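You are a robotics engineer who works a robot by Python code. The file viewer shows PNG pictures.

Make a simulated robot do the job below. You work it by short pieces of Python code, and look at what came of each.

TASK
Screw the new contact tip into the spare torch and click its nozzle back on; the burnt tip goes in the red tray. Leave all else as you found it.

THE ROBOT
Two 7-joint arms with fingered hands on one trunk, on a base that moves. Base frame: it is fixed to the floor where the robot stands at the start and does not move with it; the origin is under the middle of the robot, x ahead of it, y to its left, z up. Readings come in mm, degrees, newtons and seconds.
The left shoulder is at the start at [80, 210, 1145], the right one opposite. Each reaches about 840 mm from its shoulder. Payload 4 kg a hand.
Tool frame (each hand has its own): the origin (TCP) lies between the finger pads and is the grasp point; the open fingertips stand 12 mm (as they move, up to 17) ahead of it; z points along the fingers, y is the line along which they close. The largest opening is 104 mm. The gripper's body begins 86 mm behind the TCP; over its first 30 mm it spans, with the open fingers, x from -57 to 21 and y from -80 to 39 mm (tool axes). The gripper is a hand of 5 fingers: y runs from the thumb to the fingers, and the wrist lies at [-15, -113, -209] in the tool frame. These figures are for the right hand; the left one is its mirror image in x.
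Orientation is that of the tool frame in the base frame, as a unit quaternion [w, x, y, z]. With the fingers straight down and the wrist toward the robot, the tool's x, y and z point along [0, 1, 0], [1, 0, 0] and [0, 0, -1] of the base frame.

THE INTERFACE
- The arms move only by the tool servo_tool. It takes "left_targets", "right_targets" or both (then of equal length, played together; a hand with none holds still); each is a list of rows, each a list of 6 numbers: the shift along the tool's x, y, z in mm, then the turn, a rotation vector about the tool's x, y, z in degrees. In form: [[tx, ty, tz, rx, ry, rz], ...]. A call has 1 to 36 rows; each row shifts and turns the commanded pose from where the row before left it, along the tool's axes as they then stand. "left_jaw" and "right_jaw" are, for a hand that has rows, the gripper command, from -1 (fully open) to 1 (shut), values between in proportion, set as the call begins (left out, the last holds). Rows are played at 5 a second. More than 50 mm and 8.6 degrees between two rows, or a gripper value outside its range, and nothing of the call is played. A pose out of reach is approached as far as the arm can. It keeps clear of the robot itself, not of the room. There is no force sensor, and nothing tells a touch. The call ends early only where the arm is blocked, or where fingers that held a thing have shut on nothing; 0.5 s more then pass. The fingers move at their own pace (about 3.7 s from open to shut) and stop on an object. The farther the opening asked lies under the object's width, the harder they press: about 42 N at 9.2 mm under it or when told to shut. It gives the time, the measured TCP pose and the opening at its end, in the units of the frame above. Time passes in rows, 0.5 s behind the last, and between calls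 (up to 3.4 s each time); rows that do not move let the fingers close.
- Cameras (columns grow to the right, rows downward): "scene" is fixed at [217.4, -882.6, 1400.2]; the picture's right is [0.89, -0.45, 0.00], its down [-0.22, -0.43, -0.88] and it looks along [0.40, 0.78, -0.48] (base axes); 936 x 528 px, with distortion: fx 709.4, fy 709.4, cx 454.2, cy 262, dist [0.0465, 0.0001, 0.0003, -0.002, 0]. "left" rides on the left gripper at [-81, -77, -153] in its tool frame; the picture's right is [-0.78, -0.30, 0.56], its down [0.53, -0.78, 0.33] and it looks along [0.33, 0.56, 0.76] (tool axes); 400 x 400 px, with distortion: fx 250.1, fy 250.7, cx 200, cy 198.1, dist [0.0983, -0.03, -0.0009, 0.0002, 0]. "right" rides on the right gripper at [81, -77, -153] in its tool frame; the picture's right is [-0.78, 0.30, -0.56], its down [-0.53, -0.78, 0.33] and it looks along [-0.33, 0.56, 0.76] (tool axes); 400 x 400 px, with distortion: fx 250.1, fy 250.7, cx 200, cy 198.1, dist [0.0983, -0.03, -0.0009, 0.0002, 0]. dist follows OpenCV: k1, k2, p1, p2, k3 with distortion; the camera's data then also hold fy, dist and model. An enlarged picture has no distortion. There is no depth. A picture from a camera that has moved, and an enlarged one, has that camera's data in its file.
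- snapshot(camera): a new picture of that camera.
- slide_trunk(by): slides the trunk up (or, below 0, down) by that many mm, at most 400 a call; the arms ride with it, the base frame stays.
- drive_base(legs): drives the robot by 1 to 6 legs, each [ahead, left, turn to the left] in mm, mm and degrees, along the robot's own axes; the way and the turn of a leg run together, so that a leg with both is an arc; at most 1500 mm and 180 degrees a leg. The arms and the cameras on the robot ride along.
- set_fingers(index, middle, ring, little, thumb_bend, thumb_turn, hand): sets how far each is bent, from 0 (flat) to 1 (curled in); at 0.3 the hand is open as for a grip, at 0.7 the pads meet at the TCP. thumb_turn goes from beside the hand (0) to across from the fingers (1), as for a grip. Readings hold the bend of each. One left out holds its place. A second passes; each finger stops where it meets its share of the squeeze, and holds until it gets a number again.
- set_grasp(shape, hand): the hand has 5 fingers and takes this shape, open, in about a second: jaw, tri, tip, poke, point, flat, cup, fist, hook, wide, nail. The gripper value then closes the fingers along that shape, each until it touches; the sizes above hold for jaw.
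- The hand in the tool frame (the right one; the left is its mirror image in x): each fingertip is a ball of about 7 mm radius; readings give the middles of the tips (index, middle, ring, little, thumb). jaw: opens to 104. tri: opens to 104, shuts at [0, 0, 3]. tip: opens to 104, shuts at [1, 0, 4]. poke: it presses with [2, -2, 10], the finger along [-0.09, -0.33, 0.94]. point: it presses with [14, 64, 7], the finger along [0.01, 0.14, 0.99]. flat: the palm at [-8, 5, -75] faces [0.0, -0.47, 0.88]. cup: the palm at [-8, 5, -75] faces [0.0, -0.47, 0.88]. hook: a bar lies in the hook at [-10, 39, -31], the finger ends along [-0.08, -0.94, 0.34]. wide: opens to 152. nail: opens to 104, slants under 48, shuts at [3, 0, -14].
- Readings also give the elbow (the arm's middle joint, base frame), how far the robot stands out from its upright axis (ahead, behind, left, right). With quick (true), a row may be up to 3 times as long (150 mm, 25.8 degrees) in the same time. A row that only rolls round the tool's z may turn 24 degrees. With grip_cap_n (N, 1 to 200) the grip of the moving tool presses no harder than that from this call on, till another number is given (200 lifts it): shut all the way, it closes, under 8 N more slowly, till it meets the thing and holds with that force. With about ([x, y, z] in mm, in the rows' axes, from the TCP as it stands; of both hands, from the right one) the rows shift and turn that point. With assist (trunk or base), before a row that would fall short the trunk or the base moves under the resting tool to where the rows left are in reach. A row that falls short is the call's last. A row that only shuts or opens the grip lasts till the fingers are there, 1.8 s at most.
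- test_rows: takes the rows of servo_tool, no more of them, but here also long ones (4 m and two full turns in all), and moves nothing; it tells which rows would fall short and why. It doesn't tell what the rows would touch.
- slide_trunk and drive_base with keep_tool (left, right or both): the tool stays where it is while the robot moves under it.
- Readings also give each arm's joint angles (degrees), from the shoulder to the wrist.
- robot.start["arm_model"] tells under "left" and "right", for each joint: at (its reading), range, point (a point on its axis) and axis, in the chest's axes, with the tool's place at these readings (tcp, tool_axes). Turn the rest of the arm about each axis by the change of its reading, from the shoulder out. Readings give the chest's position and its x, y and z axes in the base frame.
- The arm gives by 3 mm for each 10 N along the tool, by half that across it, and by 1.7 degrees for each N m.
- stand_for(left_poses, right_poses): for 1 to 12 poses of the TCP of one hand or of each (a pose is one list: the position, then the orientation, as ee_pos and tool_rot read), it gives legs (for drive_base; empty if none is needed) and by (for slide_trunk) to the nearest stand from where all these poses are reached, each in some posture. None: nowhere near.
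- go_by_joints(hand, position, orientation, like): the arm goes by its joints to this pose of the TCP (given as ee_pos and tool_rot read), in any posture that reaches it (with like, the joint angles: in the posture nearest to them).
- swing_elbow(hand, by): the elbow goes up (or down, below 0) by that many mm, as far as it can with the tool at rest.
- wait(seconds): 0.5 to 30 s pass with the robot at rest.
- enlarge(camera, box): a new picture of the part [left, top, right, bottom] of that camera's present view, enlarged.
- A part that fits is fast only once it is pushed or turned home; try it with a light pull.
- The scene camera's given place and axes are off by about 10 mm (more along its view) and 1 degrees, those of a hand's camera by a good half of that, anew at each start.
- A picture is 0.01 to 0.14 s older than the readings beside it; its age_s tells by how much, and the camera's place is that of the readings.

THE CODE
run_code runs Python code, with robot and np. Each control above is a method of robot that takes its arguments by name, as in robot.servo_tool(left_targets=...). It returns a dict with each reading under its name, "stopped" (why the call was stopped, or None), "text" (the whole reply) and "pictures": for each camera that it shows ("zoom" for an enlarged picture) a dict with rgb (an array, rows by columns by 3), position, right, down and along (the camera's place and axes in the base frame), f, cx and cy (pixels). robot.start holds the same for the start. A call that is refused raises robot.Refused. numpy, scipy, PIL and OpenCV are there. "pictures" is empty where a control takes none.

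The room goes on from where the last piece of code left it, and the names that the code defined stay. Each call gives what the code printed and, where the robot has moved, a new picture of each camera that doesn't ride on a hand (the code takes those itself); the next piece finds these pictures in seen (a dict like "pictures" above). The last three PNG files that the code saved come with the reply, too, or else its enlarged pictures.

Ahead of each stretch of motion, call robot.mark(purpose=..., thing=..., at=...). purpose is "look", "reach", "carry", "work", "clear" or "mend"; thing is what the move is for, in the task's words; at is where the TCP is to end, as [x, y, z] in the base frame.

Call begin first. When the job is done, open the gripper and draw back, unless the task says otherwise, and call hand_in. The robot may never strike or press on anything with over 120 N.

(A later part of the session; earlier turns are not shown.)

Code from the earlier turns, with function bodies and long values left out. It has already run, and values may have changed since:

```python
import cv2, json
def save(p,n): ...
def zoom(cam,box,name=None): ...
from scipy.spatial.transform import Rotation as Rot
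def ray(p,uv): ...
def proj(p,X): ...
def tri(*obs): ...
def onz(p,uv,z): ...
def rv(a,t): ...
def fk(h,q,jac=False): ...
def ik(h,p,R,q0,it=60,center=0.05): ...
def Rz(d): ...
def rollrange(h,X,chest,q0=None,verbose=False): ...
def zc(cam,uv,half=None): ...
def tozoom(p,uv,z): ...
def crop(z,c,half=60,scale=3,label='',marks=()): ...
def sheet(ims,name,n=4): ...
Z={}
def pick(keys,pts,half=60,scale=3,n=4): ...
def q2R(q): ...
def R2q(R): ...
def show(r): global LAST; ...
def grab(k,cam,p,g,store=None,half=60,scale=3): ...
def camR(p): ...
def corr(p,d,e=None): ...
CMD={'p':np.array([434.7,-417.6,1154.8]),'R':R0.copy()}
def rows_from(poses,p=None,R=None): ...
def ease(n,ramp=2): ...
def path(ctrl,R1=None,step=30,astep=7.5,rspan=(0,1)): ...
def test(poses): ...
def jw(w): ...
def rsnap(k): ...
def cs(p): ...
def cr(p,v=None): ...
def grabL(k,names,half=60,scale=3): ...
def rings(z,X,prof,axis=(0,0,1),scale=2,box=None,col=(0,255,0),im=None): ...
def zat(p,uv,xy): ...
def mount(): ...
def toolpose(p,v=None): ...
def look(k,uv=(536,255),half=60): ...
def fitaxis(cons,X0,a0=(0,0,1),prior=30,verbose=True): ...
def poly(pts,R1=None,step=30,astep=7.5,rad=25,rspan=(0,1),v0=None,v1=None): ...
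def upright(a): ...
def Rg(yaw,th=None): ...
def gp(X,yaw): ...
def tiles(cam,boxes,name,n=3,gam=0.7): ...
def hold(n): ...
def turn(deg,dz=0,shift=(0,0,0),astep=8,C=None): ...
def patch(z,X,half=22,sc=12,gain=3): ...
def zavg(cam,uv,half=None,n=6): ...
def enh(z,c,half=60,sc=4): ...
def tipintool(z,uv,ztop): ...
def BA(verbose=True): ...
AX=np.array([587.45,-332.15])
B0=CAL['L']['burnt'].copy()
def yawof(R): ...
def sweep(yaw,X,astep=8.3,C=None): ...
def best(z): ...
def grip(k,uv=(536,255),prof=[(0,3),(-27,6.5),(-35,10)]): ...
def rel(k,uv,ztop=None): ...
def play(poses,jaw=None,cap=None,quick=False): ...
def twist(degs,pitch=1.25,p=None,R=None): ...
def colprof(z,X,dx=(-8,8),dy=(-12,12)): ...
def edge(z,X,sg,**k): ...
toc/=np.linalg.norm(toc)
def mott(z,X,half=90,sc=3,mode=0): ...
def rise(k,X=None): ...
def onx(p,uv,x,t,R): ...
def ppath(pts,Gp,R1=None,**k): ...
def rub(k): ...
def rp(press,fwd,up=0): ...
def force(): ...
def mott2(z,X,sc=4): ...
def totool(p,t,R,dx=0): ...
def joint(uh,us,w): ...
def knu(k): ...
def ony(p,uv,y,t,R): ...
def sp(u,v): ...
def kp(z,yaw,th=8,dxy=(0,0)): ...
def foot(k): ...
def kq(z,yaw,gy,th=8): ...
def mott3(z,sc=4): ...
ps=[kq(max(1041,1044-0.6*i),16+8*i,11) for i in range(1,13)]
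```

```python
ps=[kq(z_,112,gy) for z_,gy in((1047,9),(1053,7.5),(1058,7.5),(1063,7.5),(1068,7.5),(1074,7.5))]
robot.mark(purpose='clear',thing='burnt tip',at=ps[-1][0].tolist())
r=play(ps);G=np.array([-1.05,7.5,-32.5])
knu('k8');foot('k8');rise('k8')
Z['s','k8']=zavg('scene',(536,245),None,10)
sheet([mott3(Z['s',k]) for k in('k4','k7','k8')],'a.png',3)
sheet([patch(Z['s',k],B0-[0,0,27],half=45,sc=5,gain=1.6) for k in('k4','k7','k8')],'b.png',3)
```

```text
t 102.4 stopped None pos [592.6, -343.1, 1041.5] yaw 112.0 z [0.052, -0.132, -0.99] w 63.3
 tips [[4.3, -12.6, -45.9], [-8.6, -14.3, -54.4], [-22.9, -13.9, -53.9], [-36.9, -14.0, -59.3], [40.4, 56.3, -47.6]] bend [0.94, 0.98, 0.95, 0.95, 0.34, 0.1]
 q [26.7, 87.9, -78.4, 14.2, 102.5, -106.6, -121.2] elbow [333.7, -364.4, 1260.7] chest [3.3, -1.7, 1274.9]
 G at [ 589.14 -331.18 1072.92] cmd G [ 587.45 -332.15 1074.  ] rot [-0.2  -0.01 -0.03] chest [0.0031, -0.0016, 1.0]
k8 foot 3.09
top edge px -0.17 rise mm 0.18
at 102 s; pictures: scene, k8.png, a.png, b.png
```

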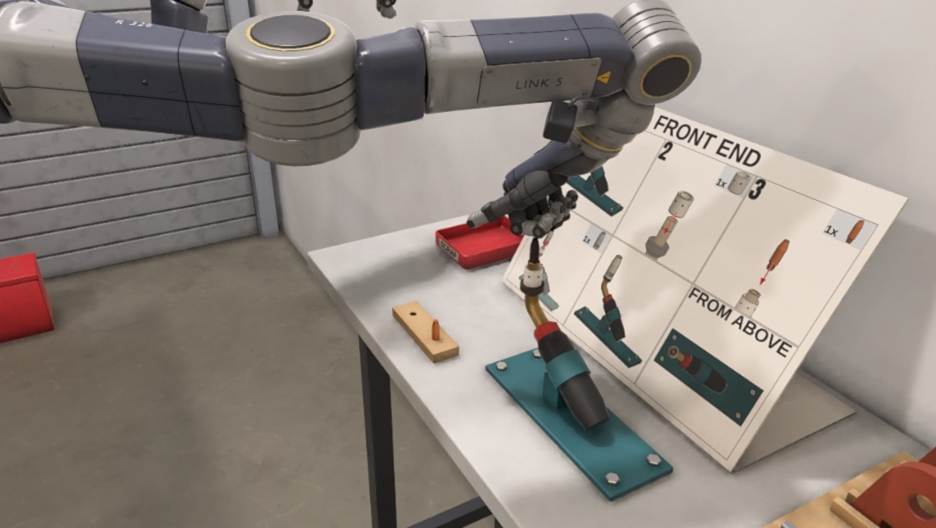

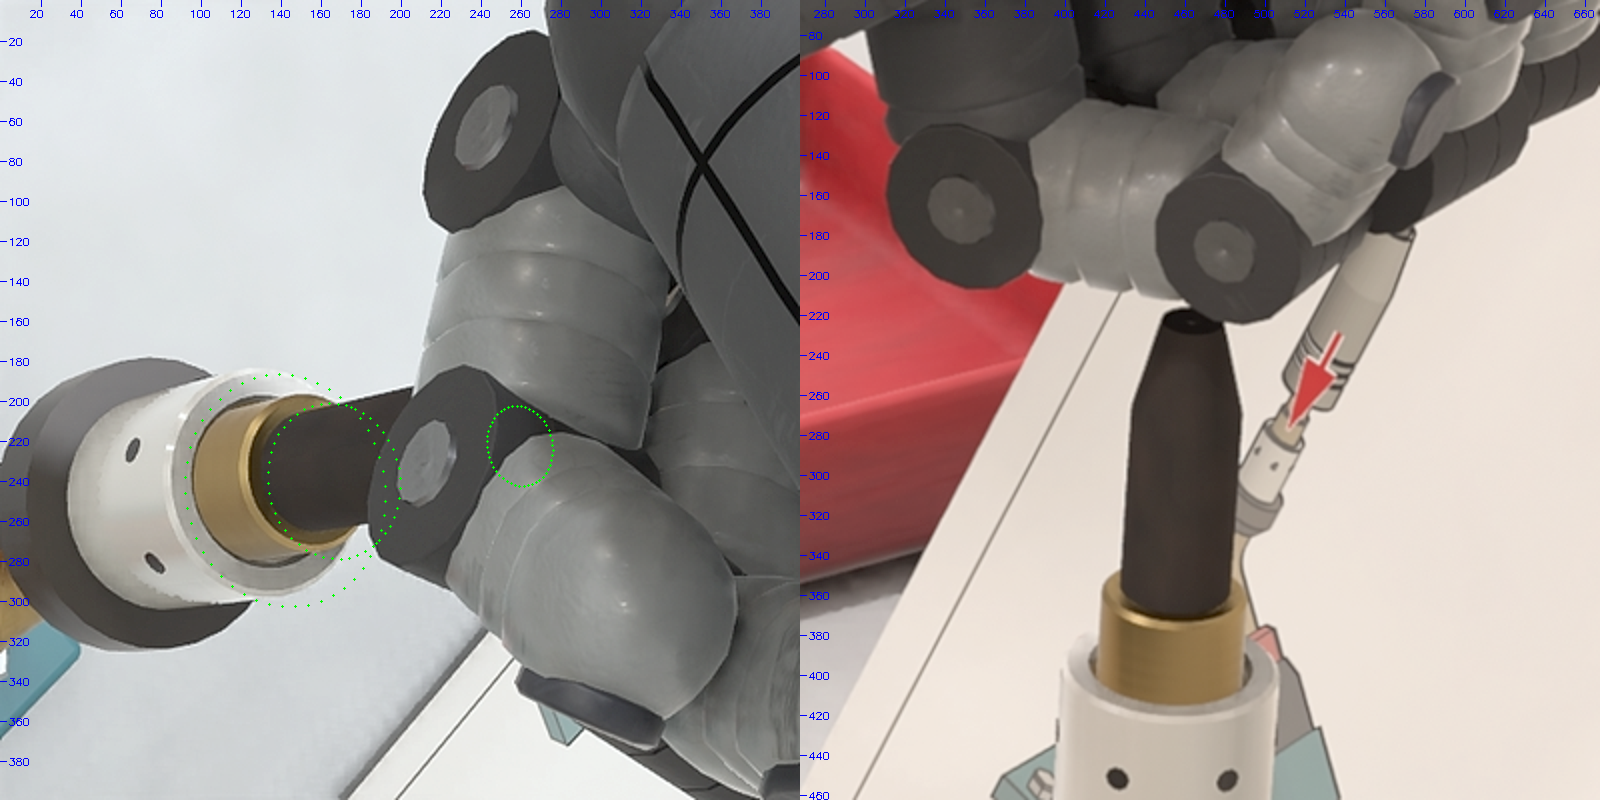

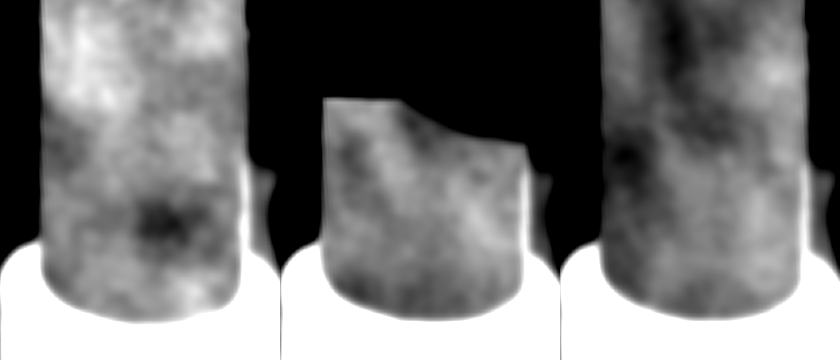

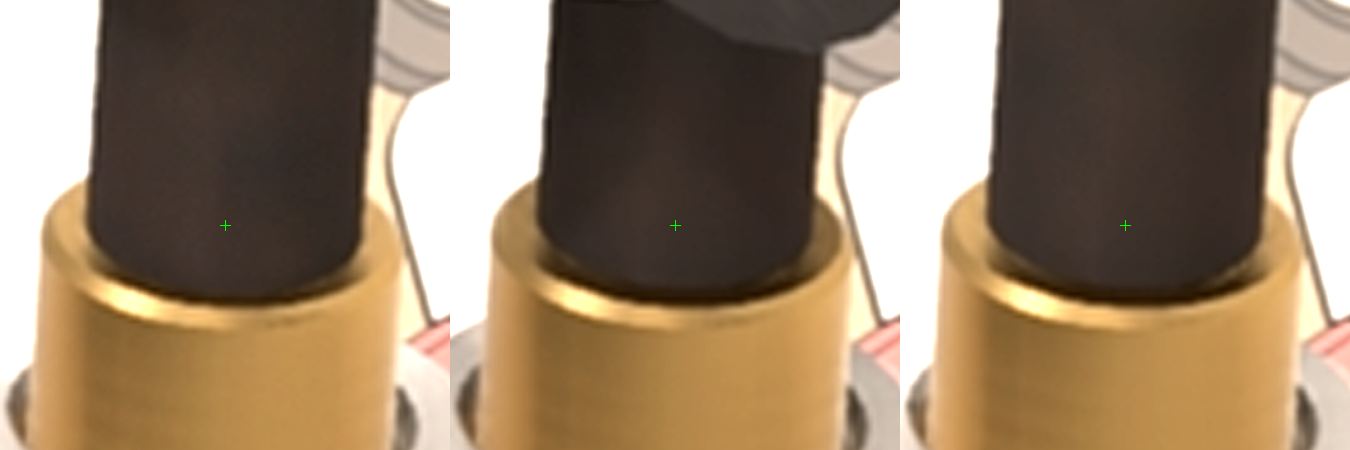

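```python
G=np.array([-0.4,1.6,3.3])
robot.mark(purpose='reach',thing='burnt tip',at=gp([*AX,1044],-95)[0].tolist())
def move(X,yaw,th,n=None,astep=8.2,zmid=0):
    "G to X while yaw and tilt change evenly"
    X0=CMD['p']+CMD['R']@G;R_=CMD['R'];y0=np.degrees(np.arctan2(-R_[0,0],R_[1,0]))
    A=Rz(-y0)@R_;w=Rot.from_matrix(Rg(0,th)@A.T).as_rotvec();tot=np.hypot(yaw-y0,np.degrees(np.linalg.norm(w)))
    if n is None:
        for n in range(1,37):
            m=np.diff(np.r_[0,ease(n,1)]).max()
            if m*tot<=astep and m*np.linalg.norm(np.array(X)-X0)<25:break
    out=[]
    for u in ease(n,1):
        Ru=Rz(y0+u*(yaw-y0))@Rot.from_rotvec(w*u).as_matrix()@A
        out.append((X0+u*(np.array(X)-X0)+[0,0,zmid*4*u*(1-u)]-Ru@G,Ru))
    return out
r=play(move([*AX,1080],70,0))
r=robot.set_grasp(shape='tri',hand='right');show(r)
r=play(move([*AX,1072],-10,-5),jaw=jw(24),cap=8)
```

```text
t 104.8 stopped None pos [587.7, -334.3, 1081.6] yaw 69.9 z [0.0, 0.0, -1.0] w 63.3
 tips [[4.3, -12.6, -45.9], [-8.6, -14.3, -54.4], [-22.9, -13.9, -53.9], [-36.9, -14.0, -59.3], [40.4, 56.3, -47.6]] bend [0.94, 0.98, 0.95, 0.95, 0.34, 0.1]
 q [48.2, 85.1, -73.3, 47.0, 110.1, -86.9, -71.4] elbow [260.4, -447.2, 1245.0] chest [3.1, -1.8, 1274.7]
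t 105.7 stopped None pos [587.9, -334.0, 1081.7] yaw 70.0 z [0.0, 0.0, -1.0] w 96.3
 tips [[8.2, 56.5, 2.7], [-8.6, 52.4, 5.1], [-24.6, -7.7, -55.4], [-36.1, -10.1, -61.5], [7.6, -54.2, 3.5]] bend [0.31, 0.35, 0.95, 0.96, 0.32, 0.9]
 q [48.2, 85.1, -73.3, 47.0, 110.1, -86.9, -71.4] elbow [260.4, -447.2, 1245.0] chest [3.2, -1.7, 1274.7]
t 108.6 stopped None pos [586.1, -331.8, 1074.7] yaw -10.3 z [0.086, -0.016, -0.996] w 22.1
 tips [[8.8, 19.1, 4.1], [-9.3, 19.1, 3.9], [-26.1, -7.3, -54.7], [-36.7, -9.1, -62.1], [-0.1, -19.8, 3.4]] bend [0.6, 0.6, 0.95, 0.96, 0.61, 1.0]
 q [62.3, 90.5, -91.1, 91.8, 60.2, -57.8, 48.7] elbow [201.3, -485.5, 1284.1] chest [2.4, -2.2, 1277.9]
at 109 s; pictures: scene
```

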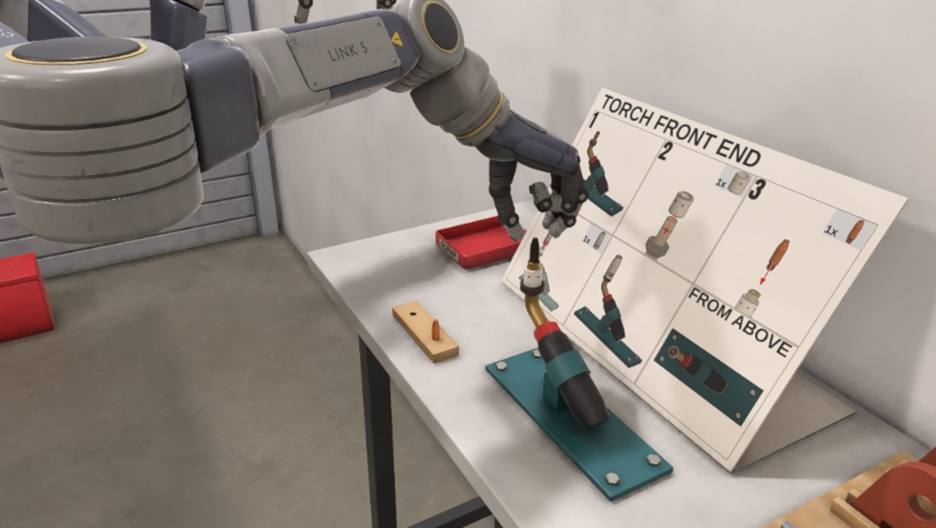

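```python
def silh(z,X,hs,side):
    "lateral silhouette position (px) of the tip at heights hs below X"
    from scipy.ndimage import map_coordinates
    out=[];g=z['rgb'][...,2].astype(float)
    for h in hs:
        c=proj(cs(z),X-[0,0,h]);xs=np.arange(8,36,.1)*side;v=map_coordinates(g,[np.full_like(xs,c[1]),c[0]+xs],order=1)
        m=(v[:20].mean()+v[-15:].mean())/2;i=np.argmax(v>m);out.append(abs(xs[i]))
    return np.array(out)
hs=np.arange(2,7.1,.5)
S0=[silh(Z['s','burnt0'],B0,hs,sd) for sd in(-1,1)];SL=np.polyfit(hs,(S0[0]+S0[1])/2,1)[0]
def rise2(k,guess=0):
    X=B0+[0,0,guess];print(k,'rise by cone',[round(guess+np.median(silh(Z['s',k],X,hs,sd)-S0[i])/SL,2) for i,sd in enumerate((-1,1))],'by top',round(guess+(0.73-edge(Z['s',k],X-3*toc,-1,dx=(-4,4),dy=(-8,8)))/5.05,2))
Z['s','u0']=zavg('scene',(536,255),None,4);rise2('u0');rise2('g24')
r=play(move([*AX,1044],-95,-5))
grip('u1');
```

```text
u0 rise by cone [np.float64(0.29), np.float64(0.29)] by top 0.27
g24 rise by cone [np.float64(-0.07), np.float64(0.0)] by top -0.0
t 111.5 stopped None pos [587.4, -331.4, 1045.6] yaw -95.0 z [-0.008, -0.092, -0.996] w 22.1
 tips [[8.8, 19.1, 4.1], [-9.3, 19.1, 3.9], [-26.1, -7.3, -54.7], [-36.7, -9.1, -62.1], [-0.1, -19.8, 3.4]] bend [0.6, 0.6, 0.95, 0.96, 0.61, 1.0]
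 q [27.6, 87.6, -92.2, 58.8, 53.6, -110.9, 120.4] elbow [337.7, -368.2, 1262.2] chest [3.2, -0.5, 1272.9]
 G at [ 586.57 -332.51 1042.24] cmd G [ 587.45 -332.15 1044.  ] rot [-0.22  0.24 -0.2 ] chest [0.0033, -0.0011, 1.0]
at 111 s; pictures: scene, u1.png
```

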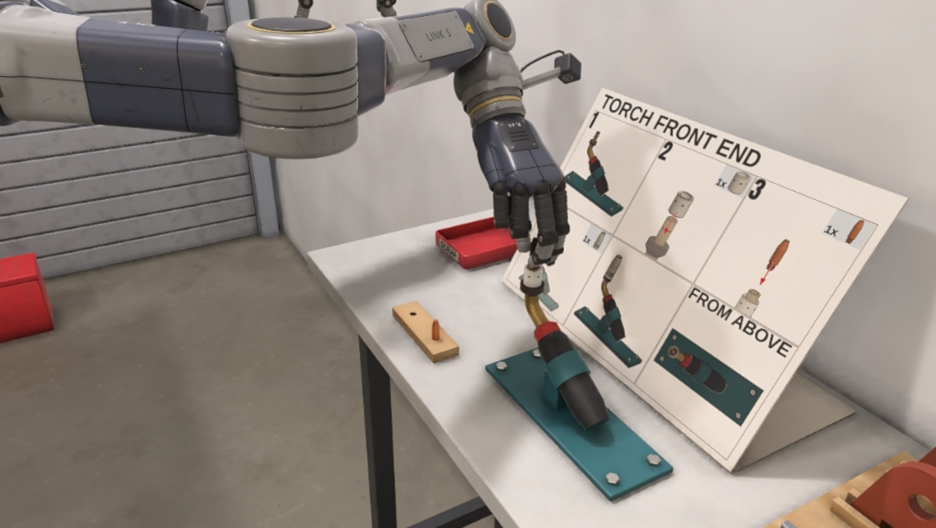

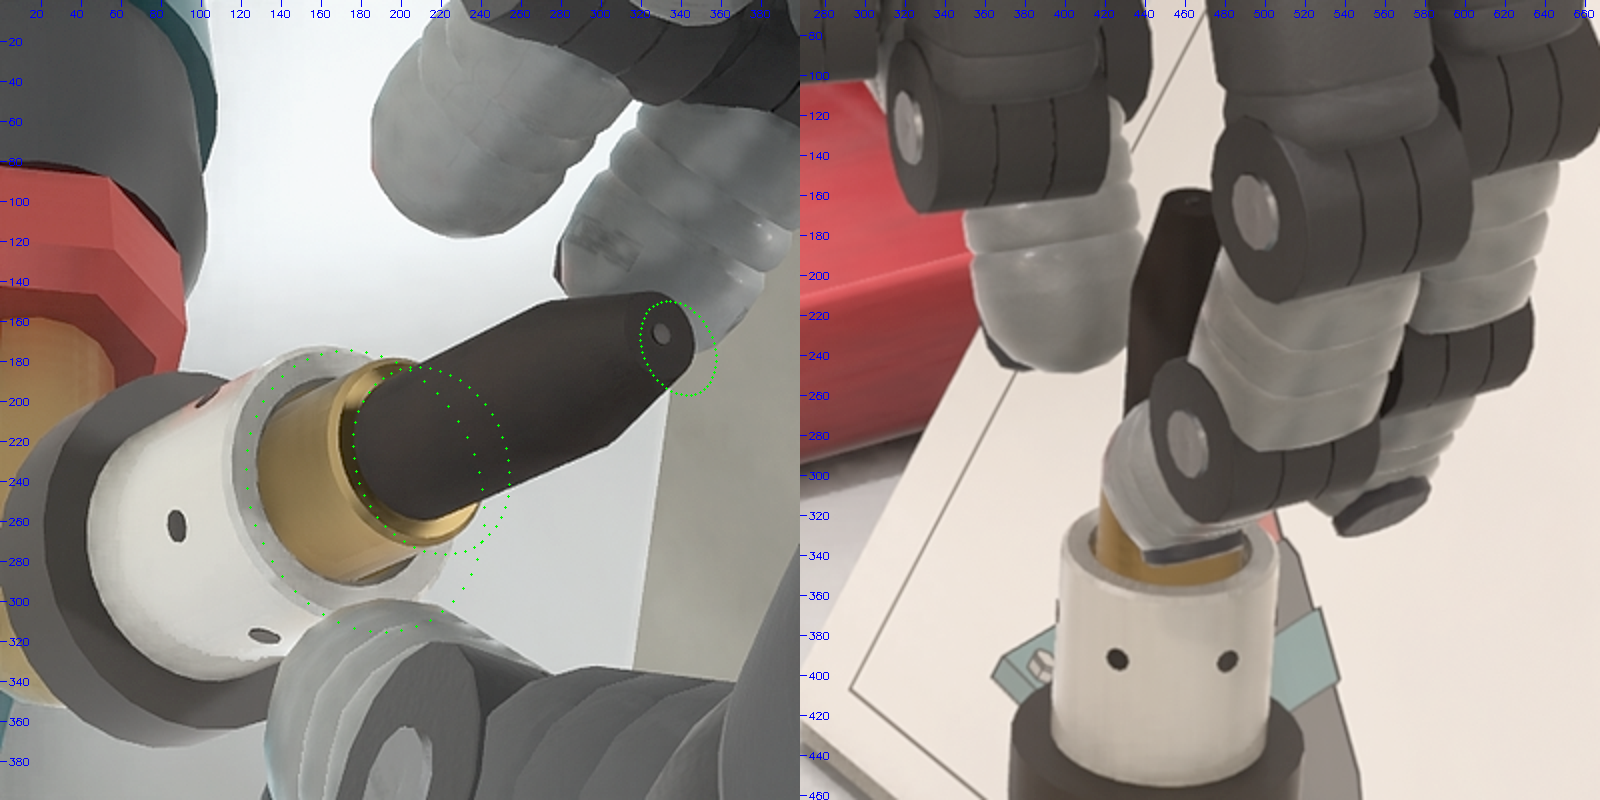

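```python
d=rel('u1',(661,335),B0[2]+.28)
CMD['p']=CMD['p']-0.5*d+[0,0,-1.3]
r=play([(gp([*AX,1044],-95)[0],CMD['R'])]*3,jaw=1,cap=10)
robot.mark(purpose='work',thing='burnt tip',at=CMD['p'].tolist())
r=play(turn(95,0.4))
grip('u2');rise2('u2',.5)
```

```text
tip - G: base [ 1.62 -0.06  0.  ] tool [ 1.62 -0.09 -0.01]
t 112.5 stopped None pos [589.4, -331.2, 1047.6] yaw -94.9 z [-0.008, -0.092, -0.996] w 0.2
 tips [[9.1, 3.6, 5.6], [-9.2, 10.1, 5.2], [-26.1, -7.3, -54.7], [-36.7, -9.1, -62.1], [0.3, -10.1, 4.1]] bend [0.68, 0.67, 0.95, 0.96, 0.7, 1.0]
 q [27.4, 87.8, -92.2, 58.3, 53.5, -110.8, 120.0] elbow [336.4, -366.4, 1263.7] chest [3.0, -0.7, 1272.9]
t 115.6 stopped None pos [586.2, -332.5, 1046.8] yaw 0.1 z [0.086, -0.004, -0.996] w 0.2
 tips [[8.8, 3.1, 4.0], [-8.8, 4.8, 3.7], [-25.0, -4.0, -64.6], [-37.4, -6.2, -69.6], [3.1, -7.9, 2.0]] bend [0.7, 0.7, 1.0, 1.0, 0.69, 1.0]
 q [64.3, 89.7, -95.5, 89.7, 66.8, -47.7, 34.8] elbow [189.1, -489.4, 1278.7] chest [2.3, -2.0, 1277.5]
 G at [ 587.54 -332.49 1044.42] cmd G [ 587.45 -332.15 1044.4 ] rot [-0.27  0.18 -0.04] chest [0.0027, -0.0012, 1.0]
u2 rise by cone [np.float64(0.43), np.float64(1.3)] by top -0.8
at 116 s; pictures: scene, u2.png
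```

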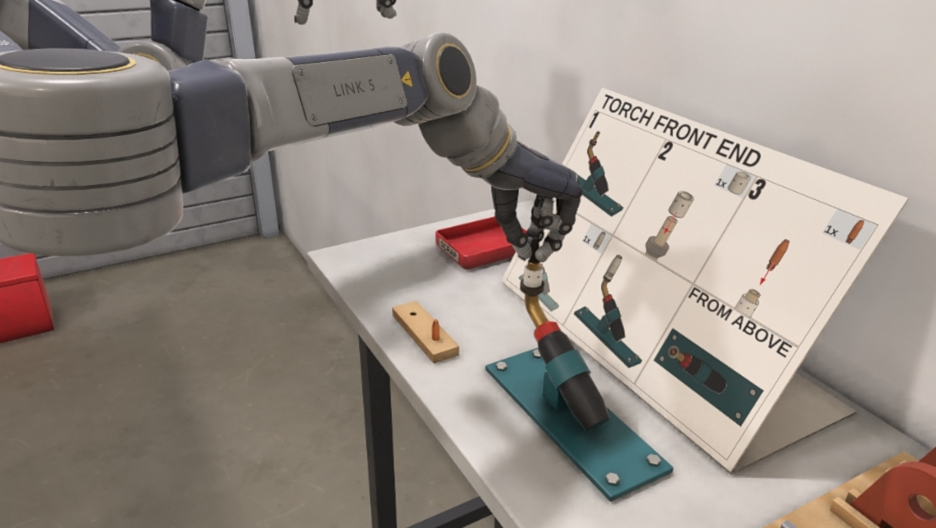

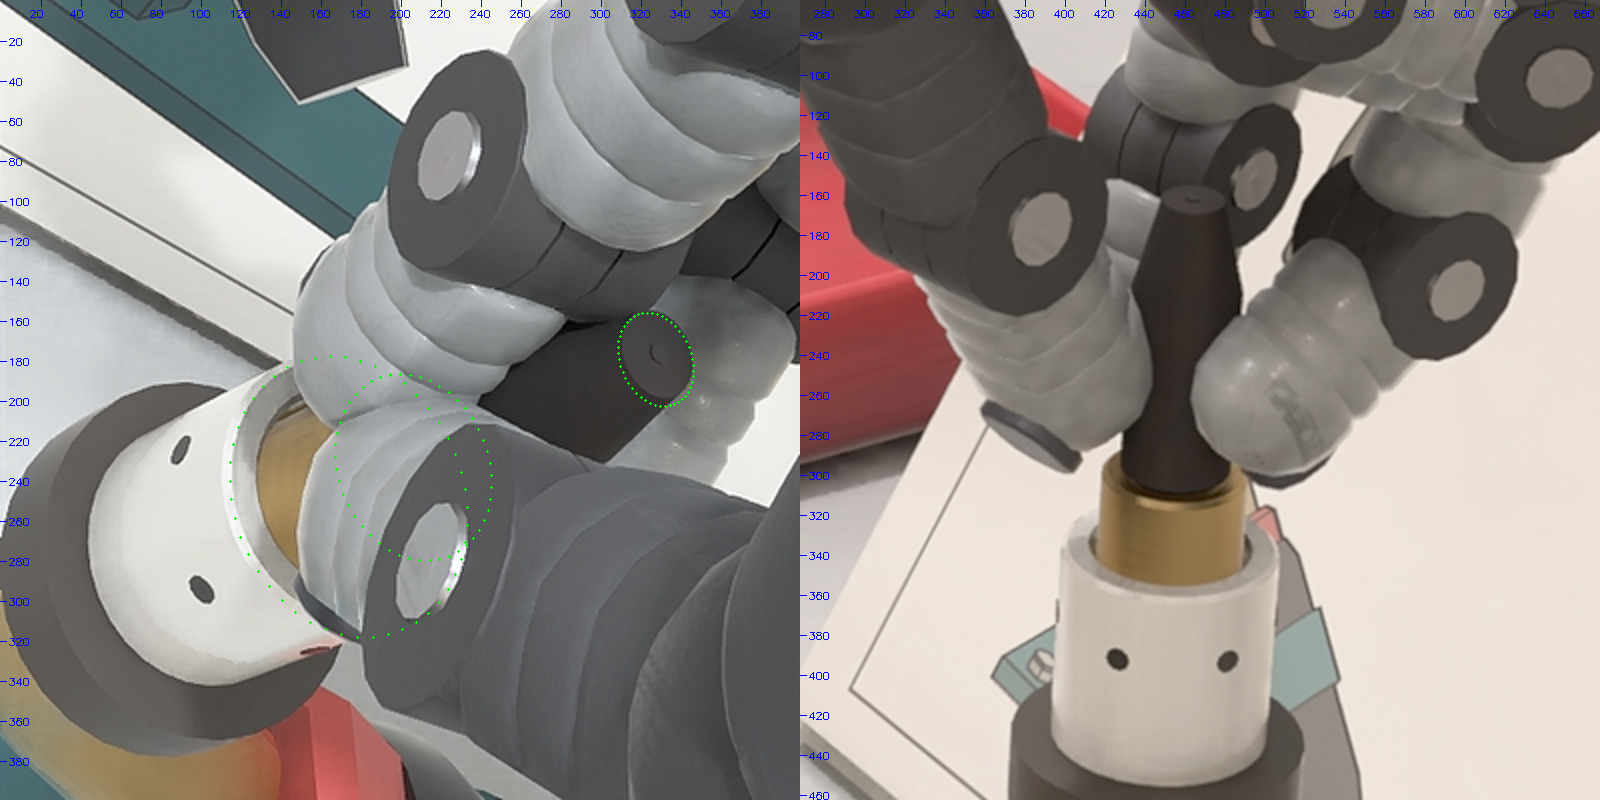

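```python
r=play(turn(80,0.3))
grip('u3');
robot.mark(purpose='work',thing='burnt tip',at=gp([*AX,1045],-95)[0].tolist())
r=play(hold(2)+move([*AX,1045],-95,-5),jaw=jw(22))
grip('u4');rise2('u4',.8)
```

```text
t 118.2 stopped None pos [587.3, -335.4, 1047.9] yaw 80.0 z [0.022, 0.086, -0.996] w 0.2
 tips [[8.8, 3.1, 4.0], [-8.8, 4.8, 3.7], [-25.0, -4.0, -64.6], [-37.4, -6.2, -69.6], [3.8, -7.2, 2.4]] bend [0.7, 0.7, 1.0, 1.0, 0.69, 1.0]
 q [44.7, 82.8, -76.8, 36.1, 117.1, -90.9, -88.9] elbow [276.6, -433.3, 1233.5] chest [3.0, -2.0, 1275.3]
 G at [ 587.83 -333.22 1044.78] cmd G [ 587.45 -332.15 1044.7 ] rot [-0.09 -0.32 -0.1 ] chest [0.0027, -0.0011, 1.0]
t 124.9 stopped None pos [591.1, -331.3, 1047.1] yaw -94.8 z [-0.01, -0.088, -0.996] w 24.0
 tips [[9.1, 17.4, 3.8], [-8.8, 18.4, 4.1], [-25.3, -6.0, -55.2], [-36.4, -7.9, -62.7], [-0.6, -19.5, 3.0]] bend [0.62, 0.61, 0.95, 0.96, 0.61, 1.0]
 q [27.1, 90.7, -97.1, 57.9, 59.2, -108.2, 121.2] elbow [336.8, -365.3, 1279.9] chest [4.0, -1.8, 1273.0]
 G at [ 589.99 -332.03 1044.1 ] cmd G [ 587.45 -332.15 1045.  ] rot [0.05 0.21 0.06] chest [0.0032, -0.0012, 1.0]
u4 rise by cone [np.float64(0.73), np.float64(0.29)] by top 0.74
at 125 s; pictures: scene, u3.png, u4.png
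```

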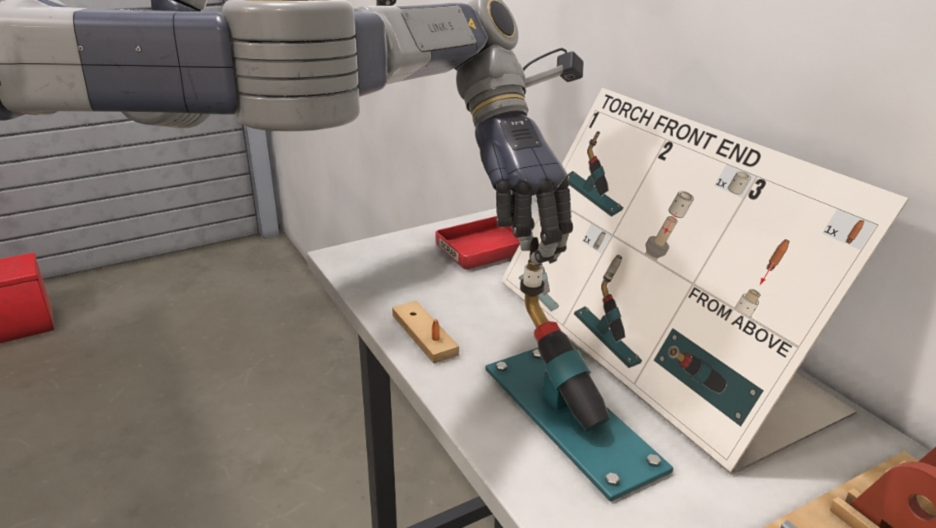

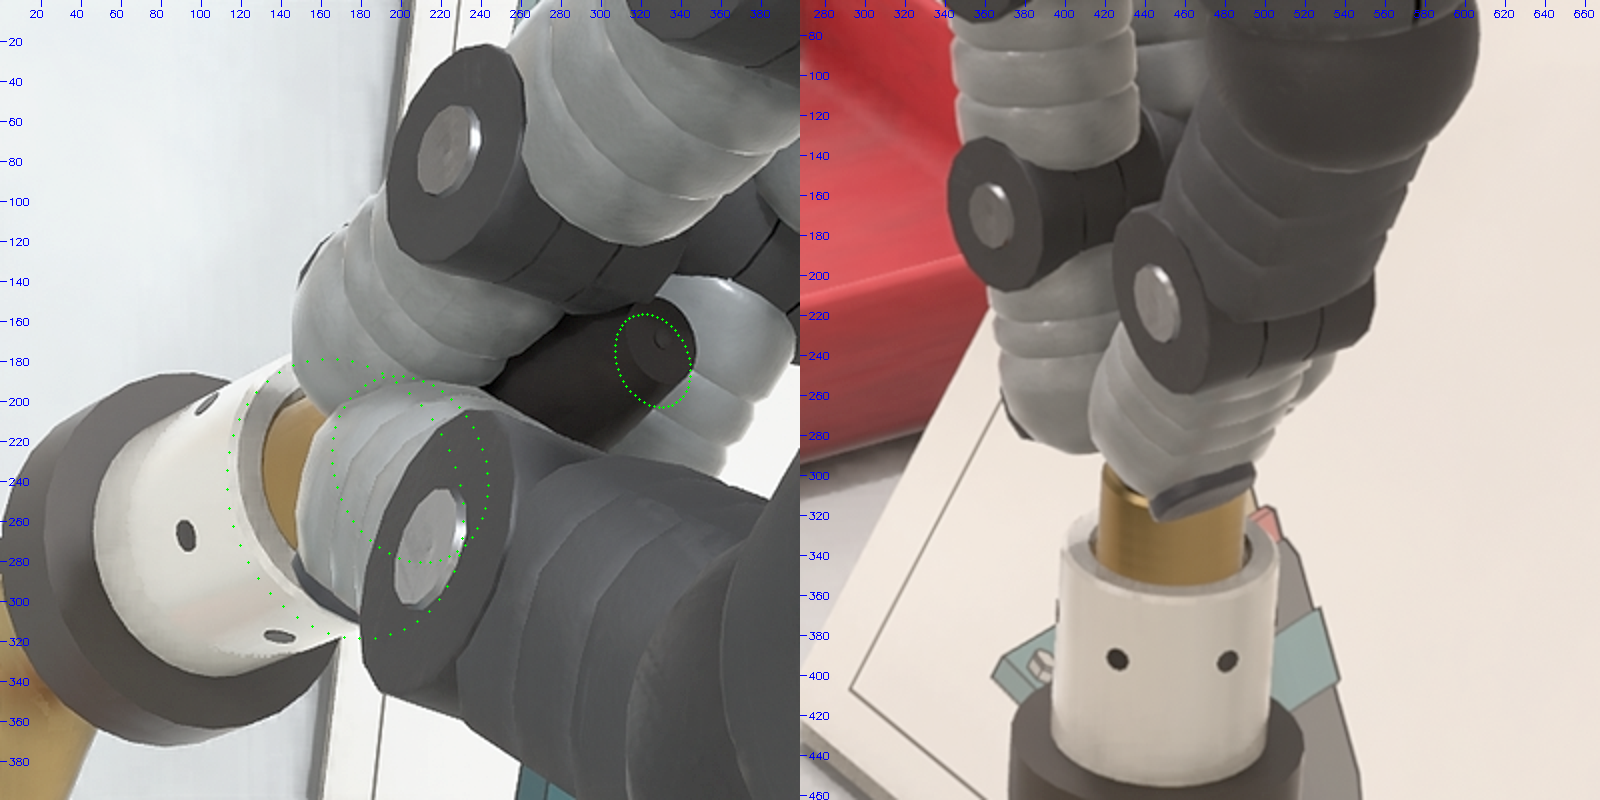

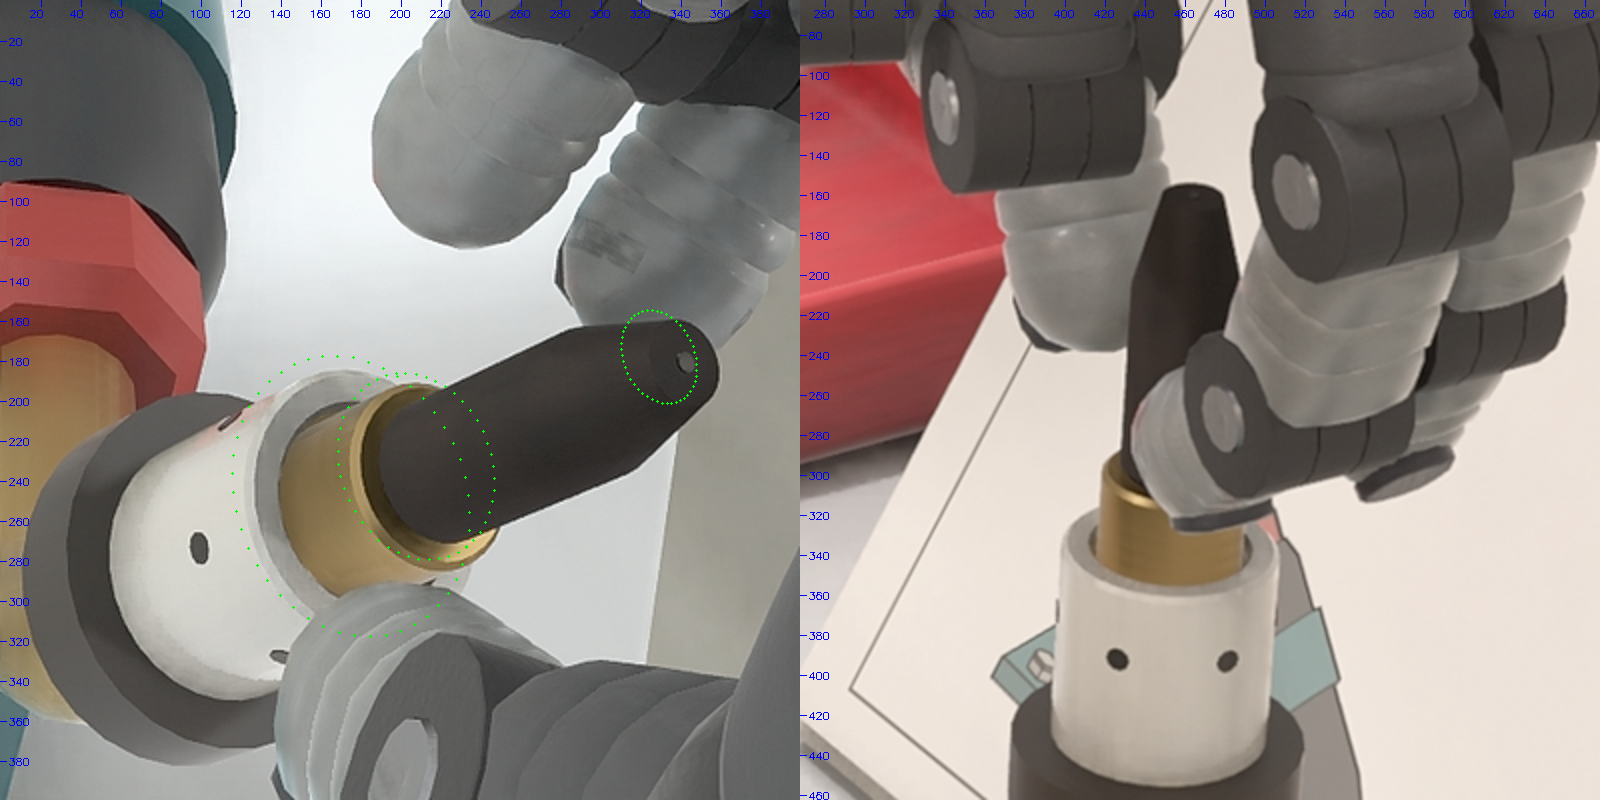

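```python
RISE=0.74
def stroke_out(k,uv,knew,cap=10):
    d=rel(k,uv,B0[2]+RISE)-0.5*CMD['R'][:,0]
    CMD['p']=CMD['p']-0.7*d
    robot.mark(purpose='work',thing='burnt tip',at=gp([*AX,1046+RISE],80)[0].tolist())
    p0=CMD['p'].copy();p1=gp([*AX,1044+RISE],-95)[0];CMD['p']=p1;ps=[(p1,CMD['R'])]*4+turn(175,2.0);CMD['p']=p0
    play(ps,jaw=1,cap=cap);grip(knew)
stroke_out('u4',(684,365),'u5')
```

```text
tip - G: base [-1.46  0.17  0.  ] tool [-1.47 -0.04  0.  ]
t 130.9 stopped None pos [586.1, -335.9, 1049.6] yaw 80.0 z [0.019, 0.083, -0.996] w 2.4
 tips [[8.7, 6.1, 3.0], [-9.2, 9.3, 3.6], [-25.1, -3.4, -66.3], [-37.0, -6.5, -70.6], [0.3, -7.1, 2.5]] bend [0.7, 0.69, 1.0, 1.0, 0.71, 1.0]
 q [44.5, 83.3, -77.9, 35.9, 118.0, -90.7, -89.0] elbow [273.3, -431.7, 1232.8] chest [2.1, -3.2, 1276.3]
 G at [ 587.28 -333.59 1046.24] cmd G [ 587.45 -332.15 1046.74] rot [-0.32 -0.22 -0.01] chest [0.0022, -0.0021, 1.0]
at 131 s; pictures: scene, u5.png
```

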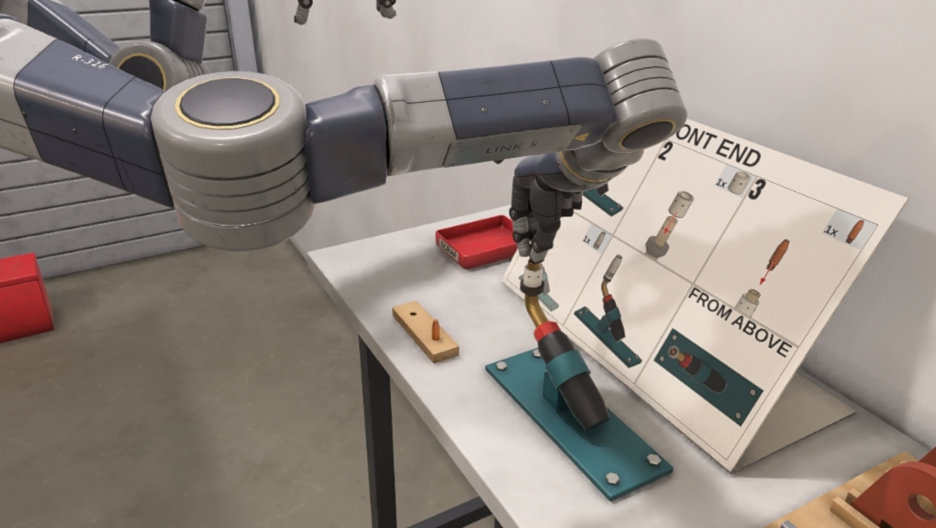

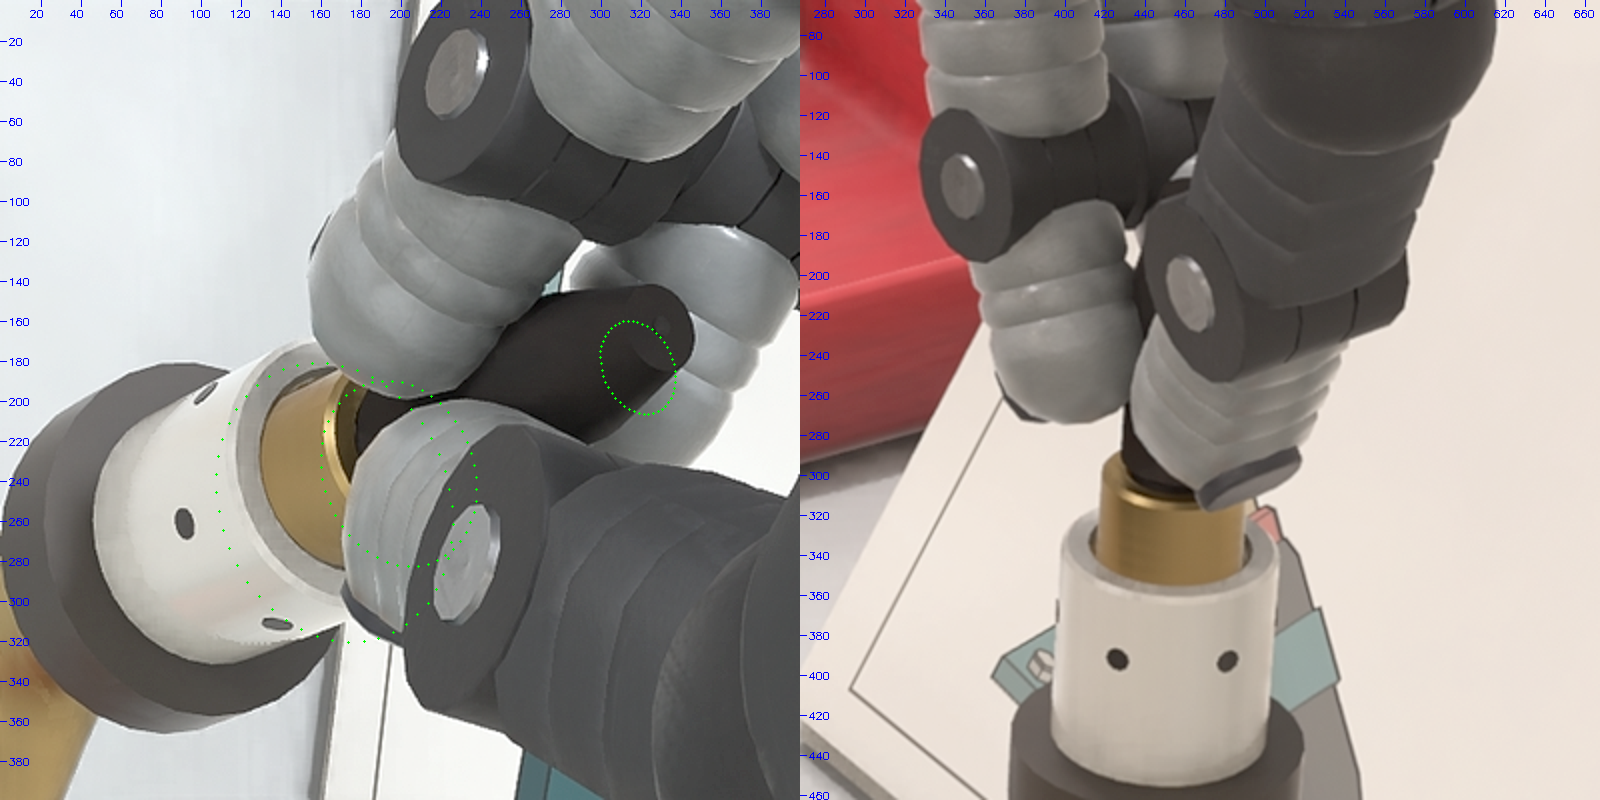

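```python
def back_out(k):
    play(hold(2)+move([*AX,1044.5+RISE],-95,-5),jaw=jw(22));grip(k);rise2(k,RISE+.5)
back_out('u6')
```

```text
t 137.1 stopped None pos [588.6, -331.3, 1047.2] yaw -95.0 z [-0.01, -0.086, -0.996] w 22.4
 tips [[8.9, 18.0, 3.4], [-9.8, 17.6, 3.6], [-25.1, -7.3, -55.0], [-36.0, -8.3, -61.4], [0.2, -18.5, 3.4]] bend [0.62, 0.62, 0.95, 0.96, 0.61, 1.0]
 q [27.0, 92.6, -101.0, 58.5, 63.5, -106.3, 122.8] elbow [335.8, -364.9, 1294.8] chest [3.8, -1.5, 1276.7]
 G at [ 587.91 -332.54 1044.66] cmd G [ 587.45 -332.15 1045.24] rot [0.1  0.15 0.04] chest [0.0034, -0.001, 1.0]
u6 rise by cone [np.float64(1.31), np.float64(-0.93)] by top 1.27
at 137 s; pictures: scene, u6.png
```

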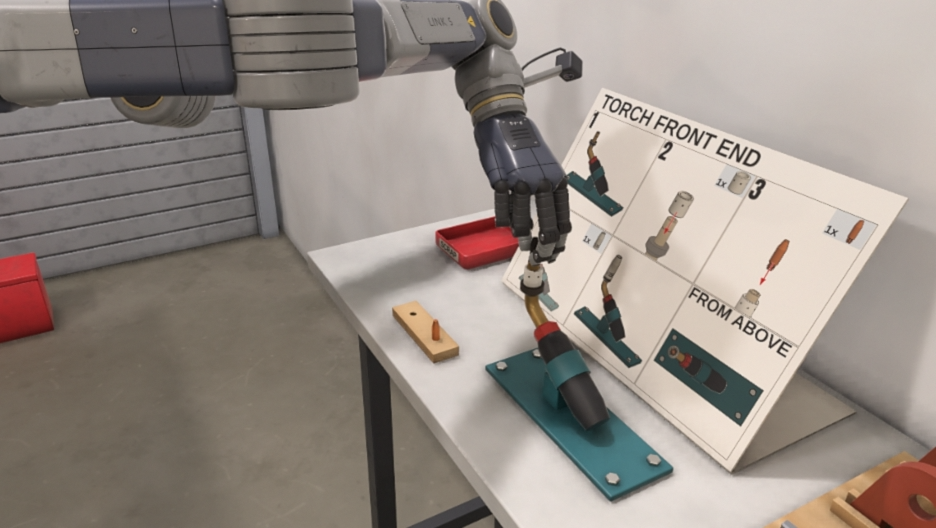

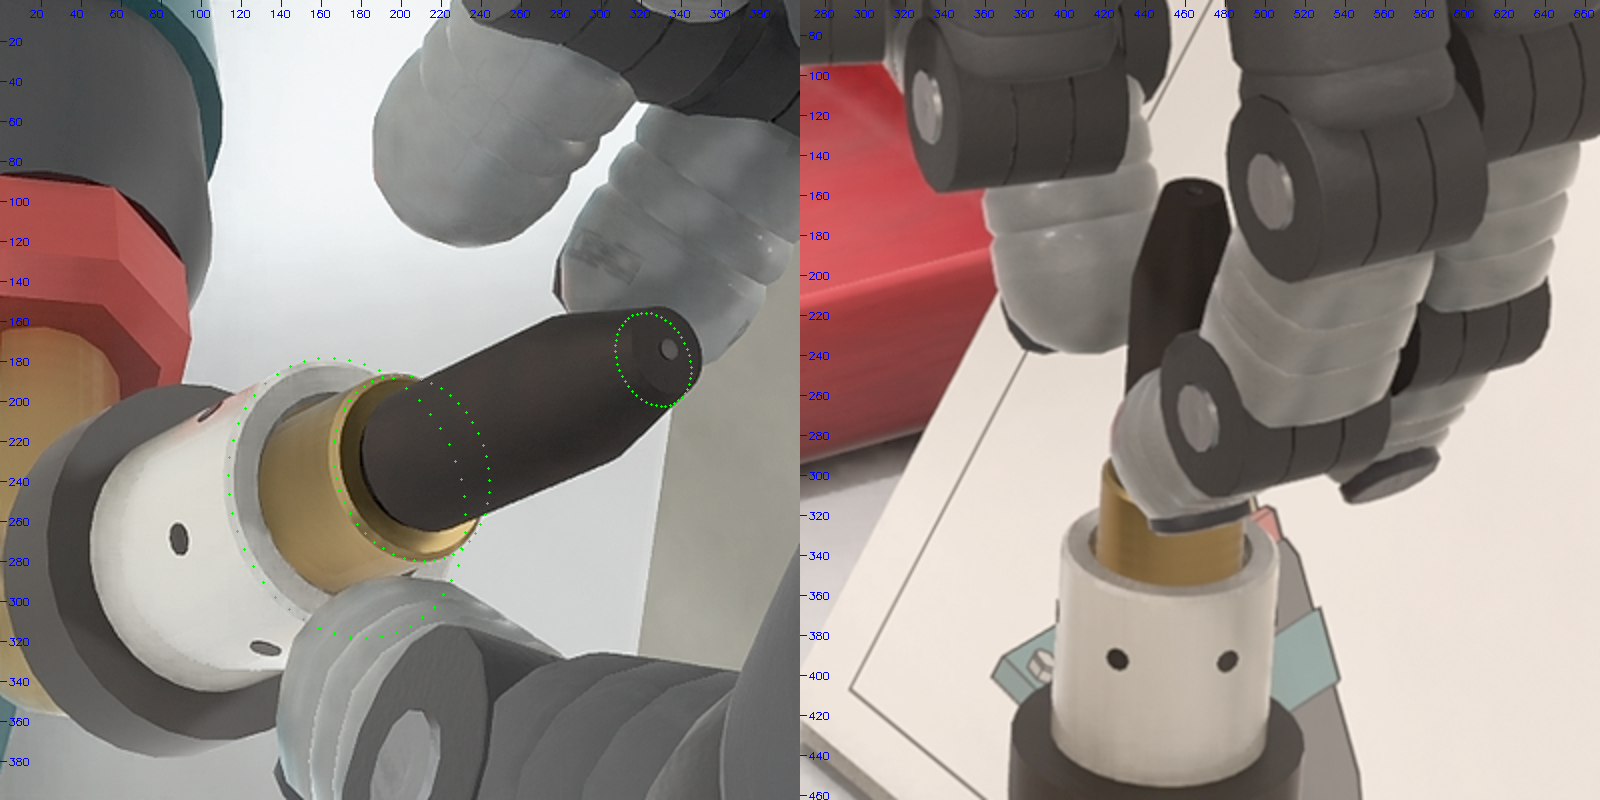

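```python
RISE=1.28
stroke_out('u6',(667,351),'u7')
```

```text
tip - G: base [-0.05 -0.19  0.  ] tool [-0.04  0.2   0.02]
t 144.2 stopped None pos [587.9, -335.0, 1049.4] yaw 79.8 z [0.017, 0.081, -0.997] w 3.3
 tips [[8.9, 7.6, 4.0], [-9.4, 6.6, 3.4], [-26.1, -4.3, -65.4], [-36.8, -4.4, -71.1], [0.6, -7.1, 1.7]] bend [0.7, 0.7, 1.0, 1.0, 0.69, 1.0]
 q [44.5, 84.8, -81.3, 35.5, 121.5, -89.9, -89.3] elbow [276.4, -436.0, 1247.5] chest [2.8, -1.4, 1273.3]
 G at [ 588.53 -333.65 1047.09] cmd G [ 587.45 -332.15 1047.28] rot [-0.42 -0.03 -0.29] chest [0.0023, -0.0019, 1.0]
at 144 s; pictures: scene, u7.png
```

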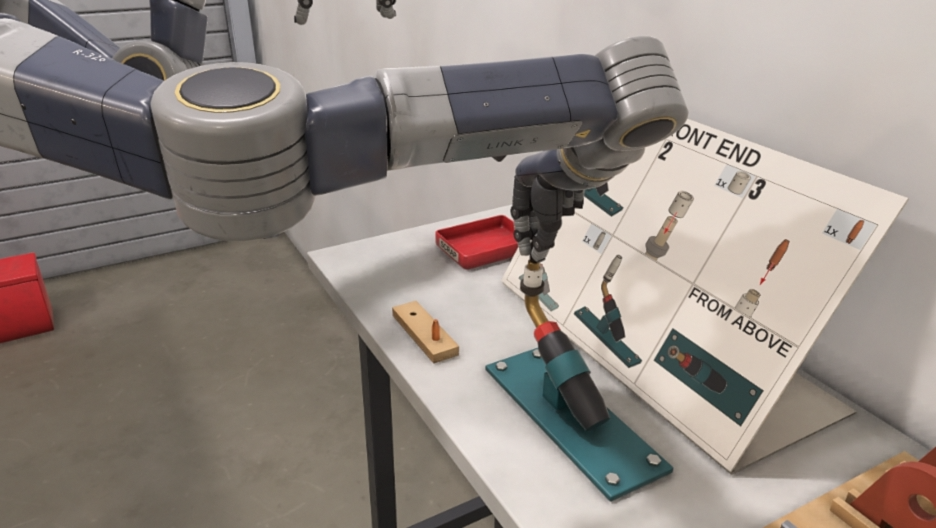

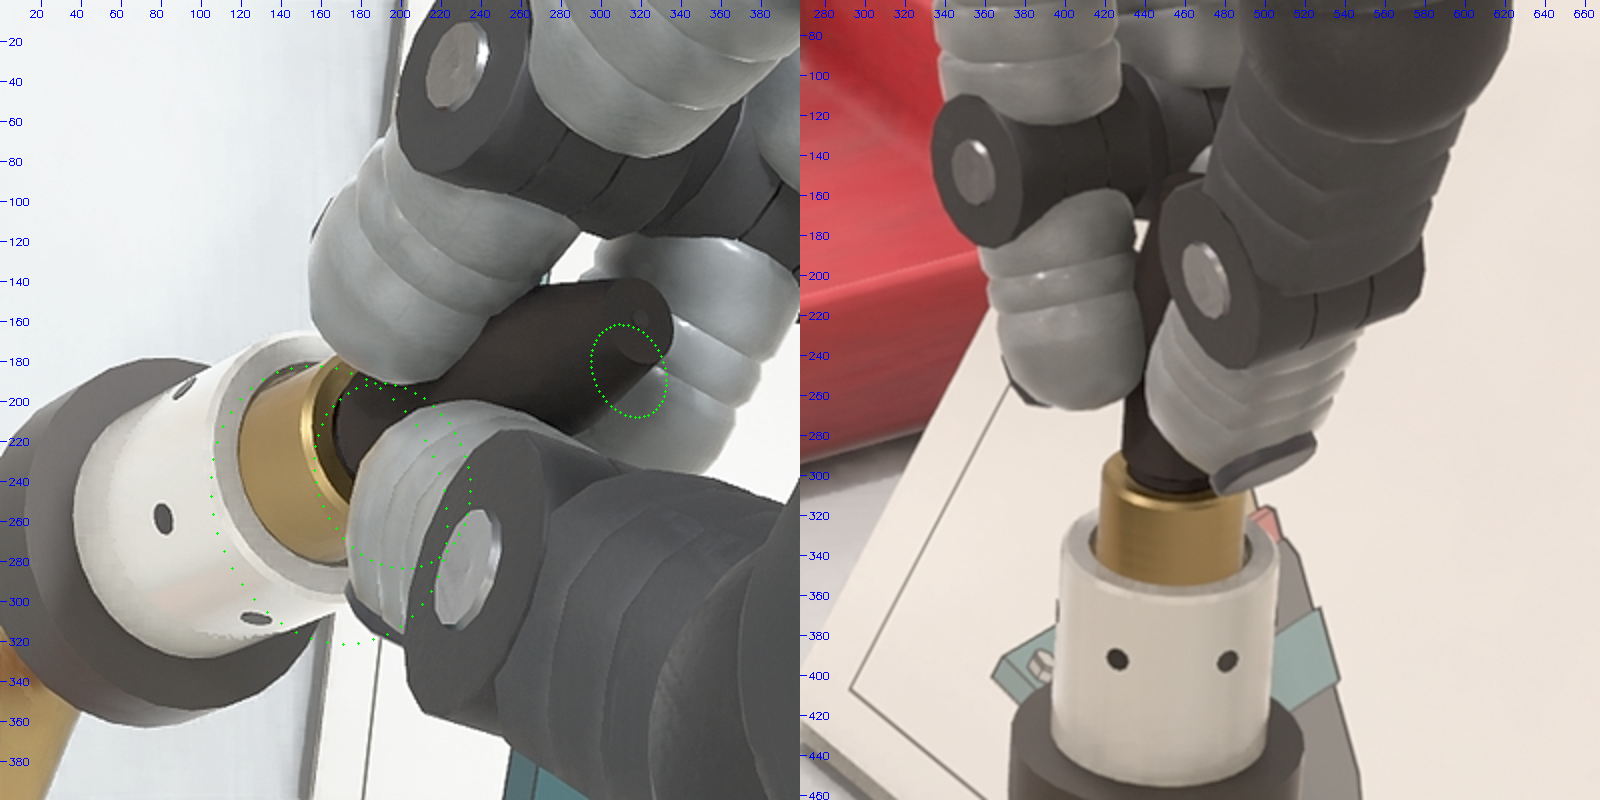

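```python
back_out('u8')
```

```text
t 150.3 stopped None pos [589.7, -329.7, 1046.6] yaw -94.9 z [-0.012, -0.089, -0.996] w 22.6
 tips [[9.5, 16.9, 4.4], [-9.3, 17.8, 3.9], [-24.6, -7.6, -54.7], [-35.9, -7.4, -61.7], [0.4, -18.8, 3.0]] bend [0.61, 0.62, 0.95, 0.96, 0.61, 1.0]
 q [26.2, 94.8, -105.1, 58.3, 67.5, -104.5, 123.7] elbow [339.6, -360.7, 1305.9] chest [3.5, -1.2, 1275.0]
 G at [ 588.51 -330.08 1043.99] cmd G [ 587.45 -332.15 1045.78] rot [-0.2   0.21  0.14] chest [0.0032, -0.0011, 1.0]
u8 rise by cone [np.float64(1.78), np.float64(-1.99)] by top 1.78
at 150 s; pictures: scene, u8.png
```

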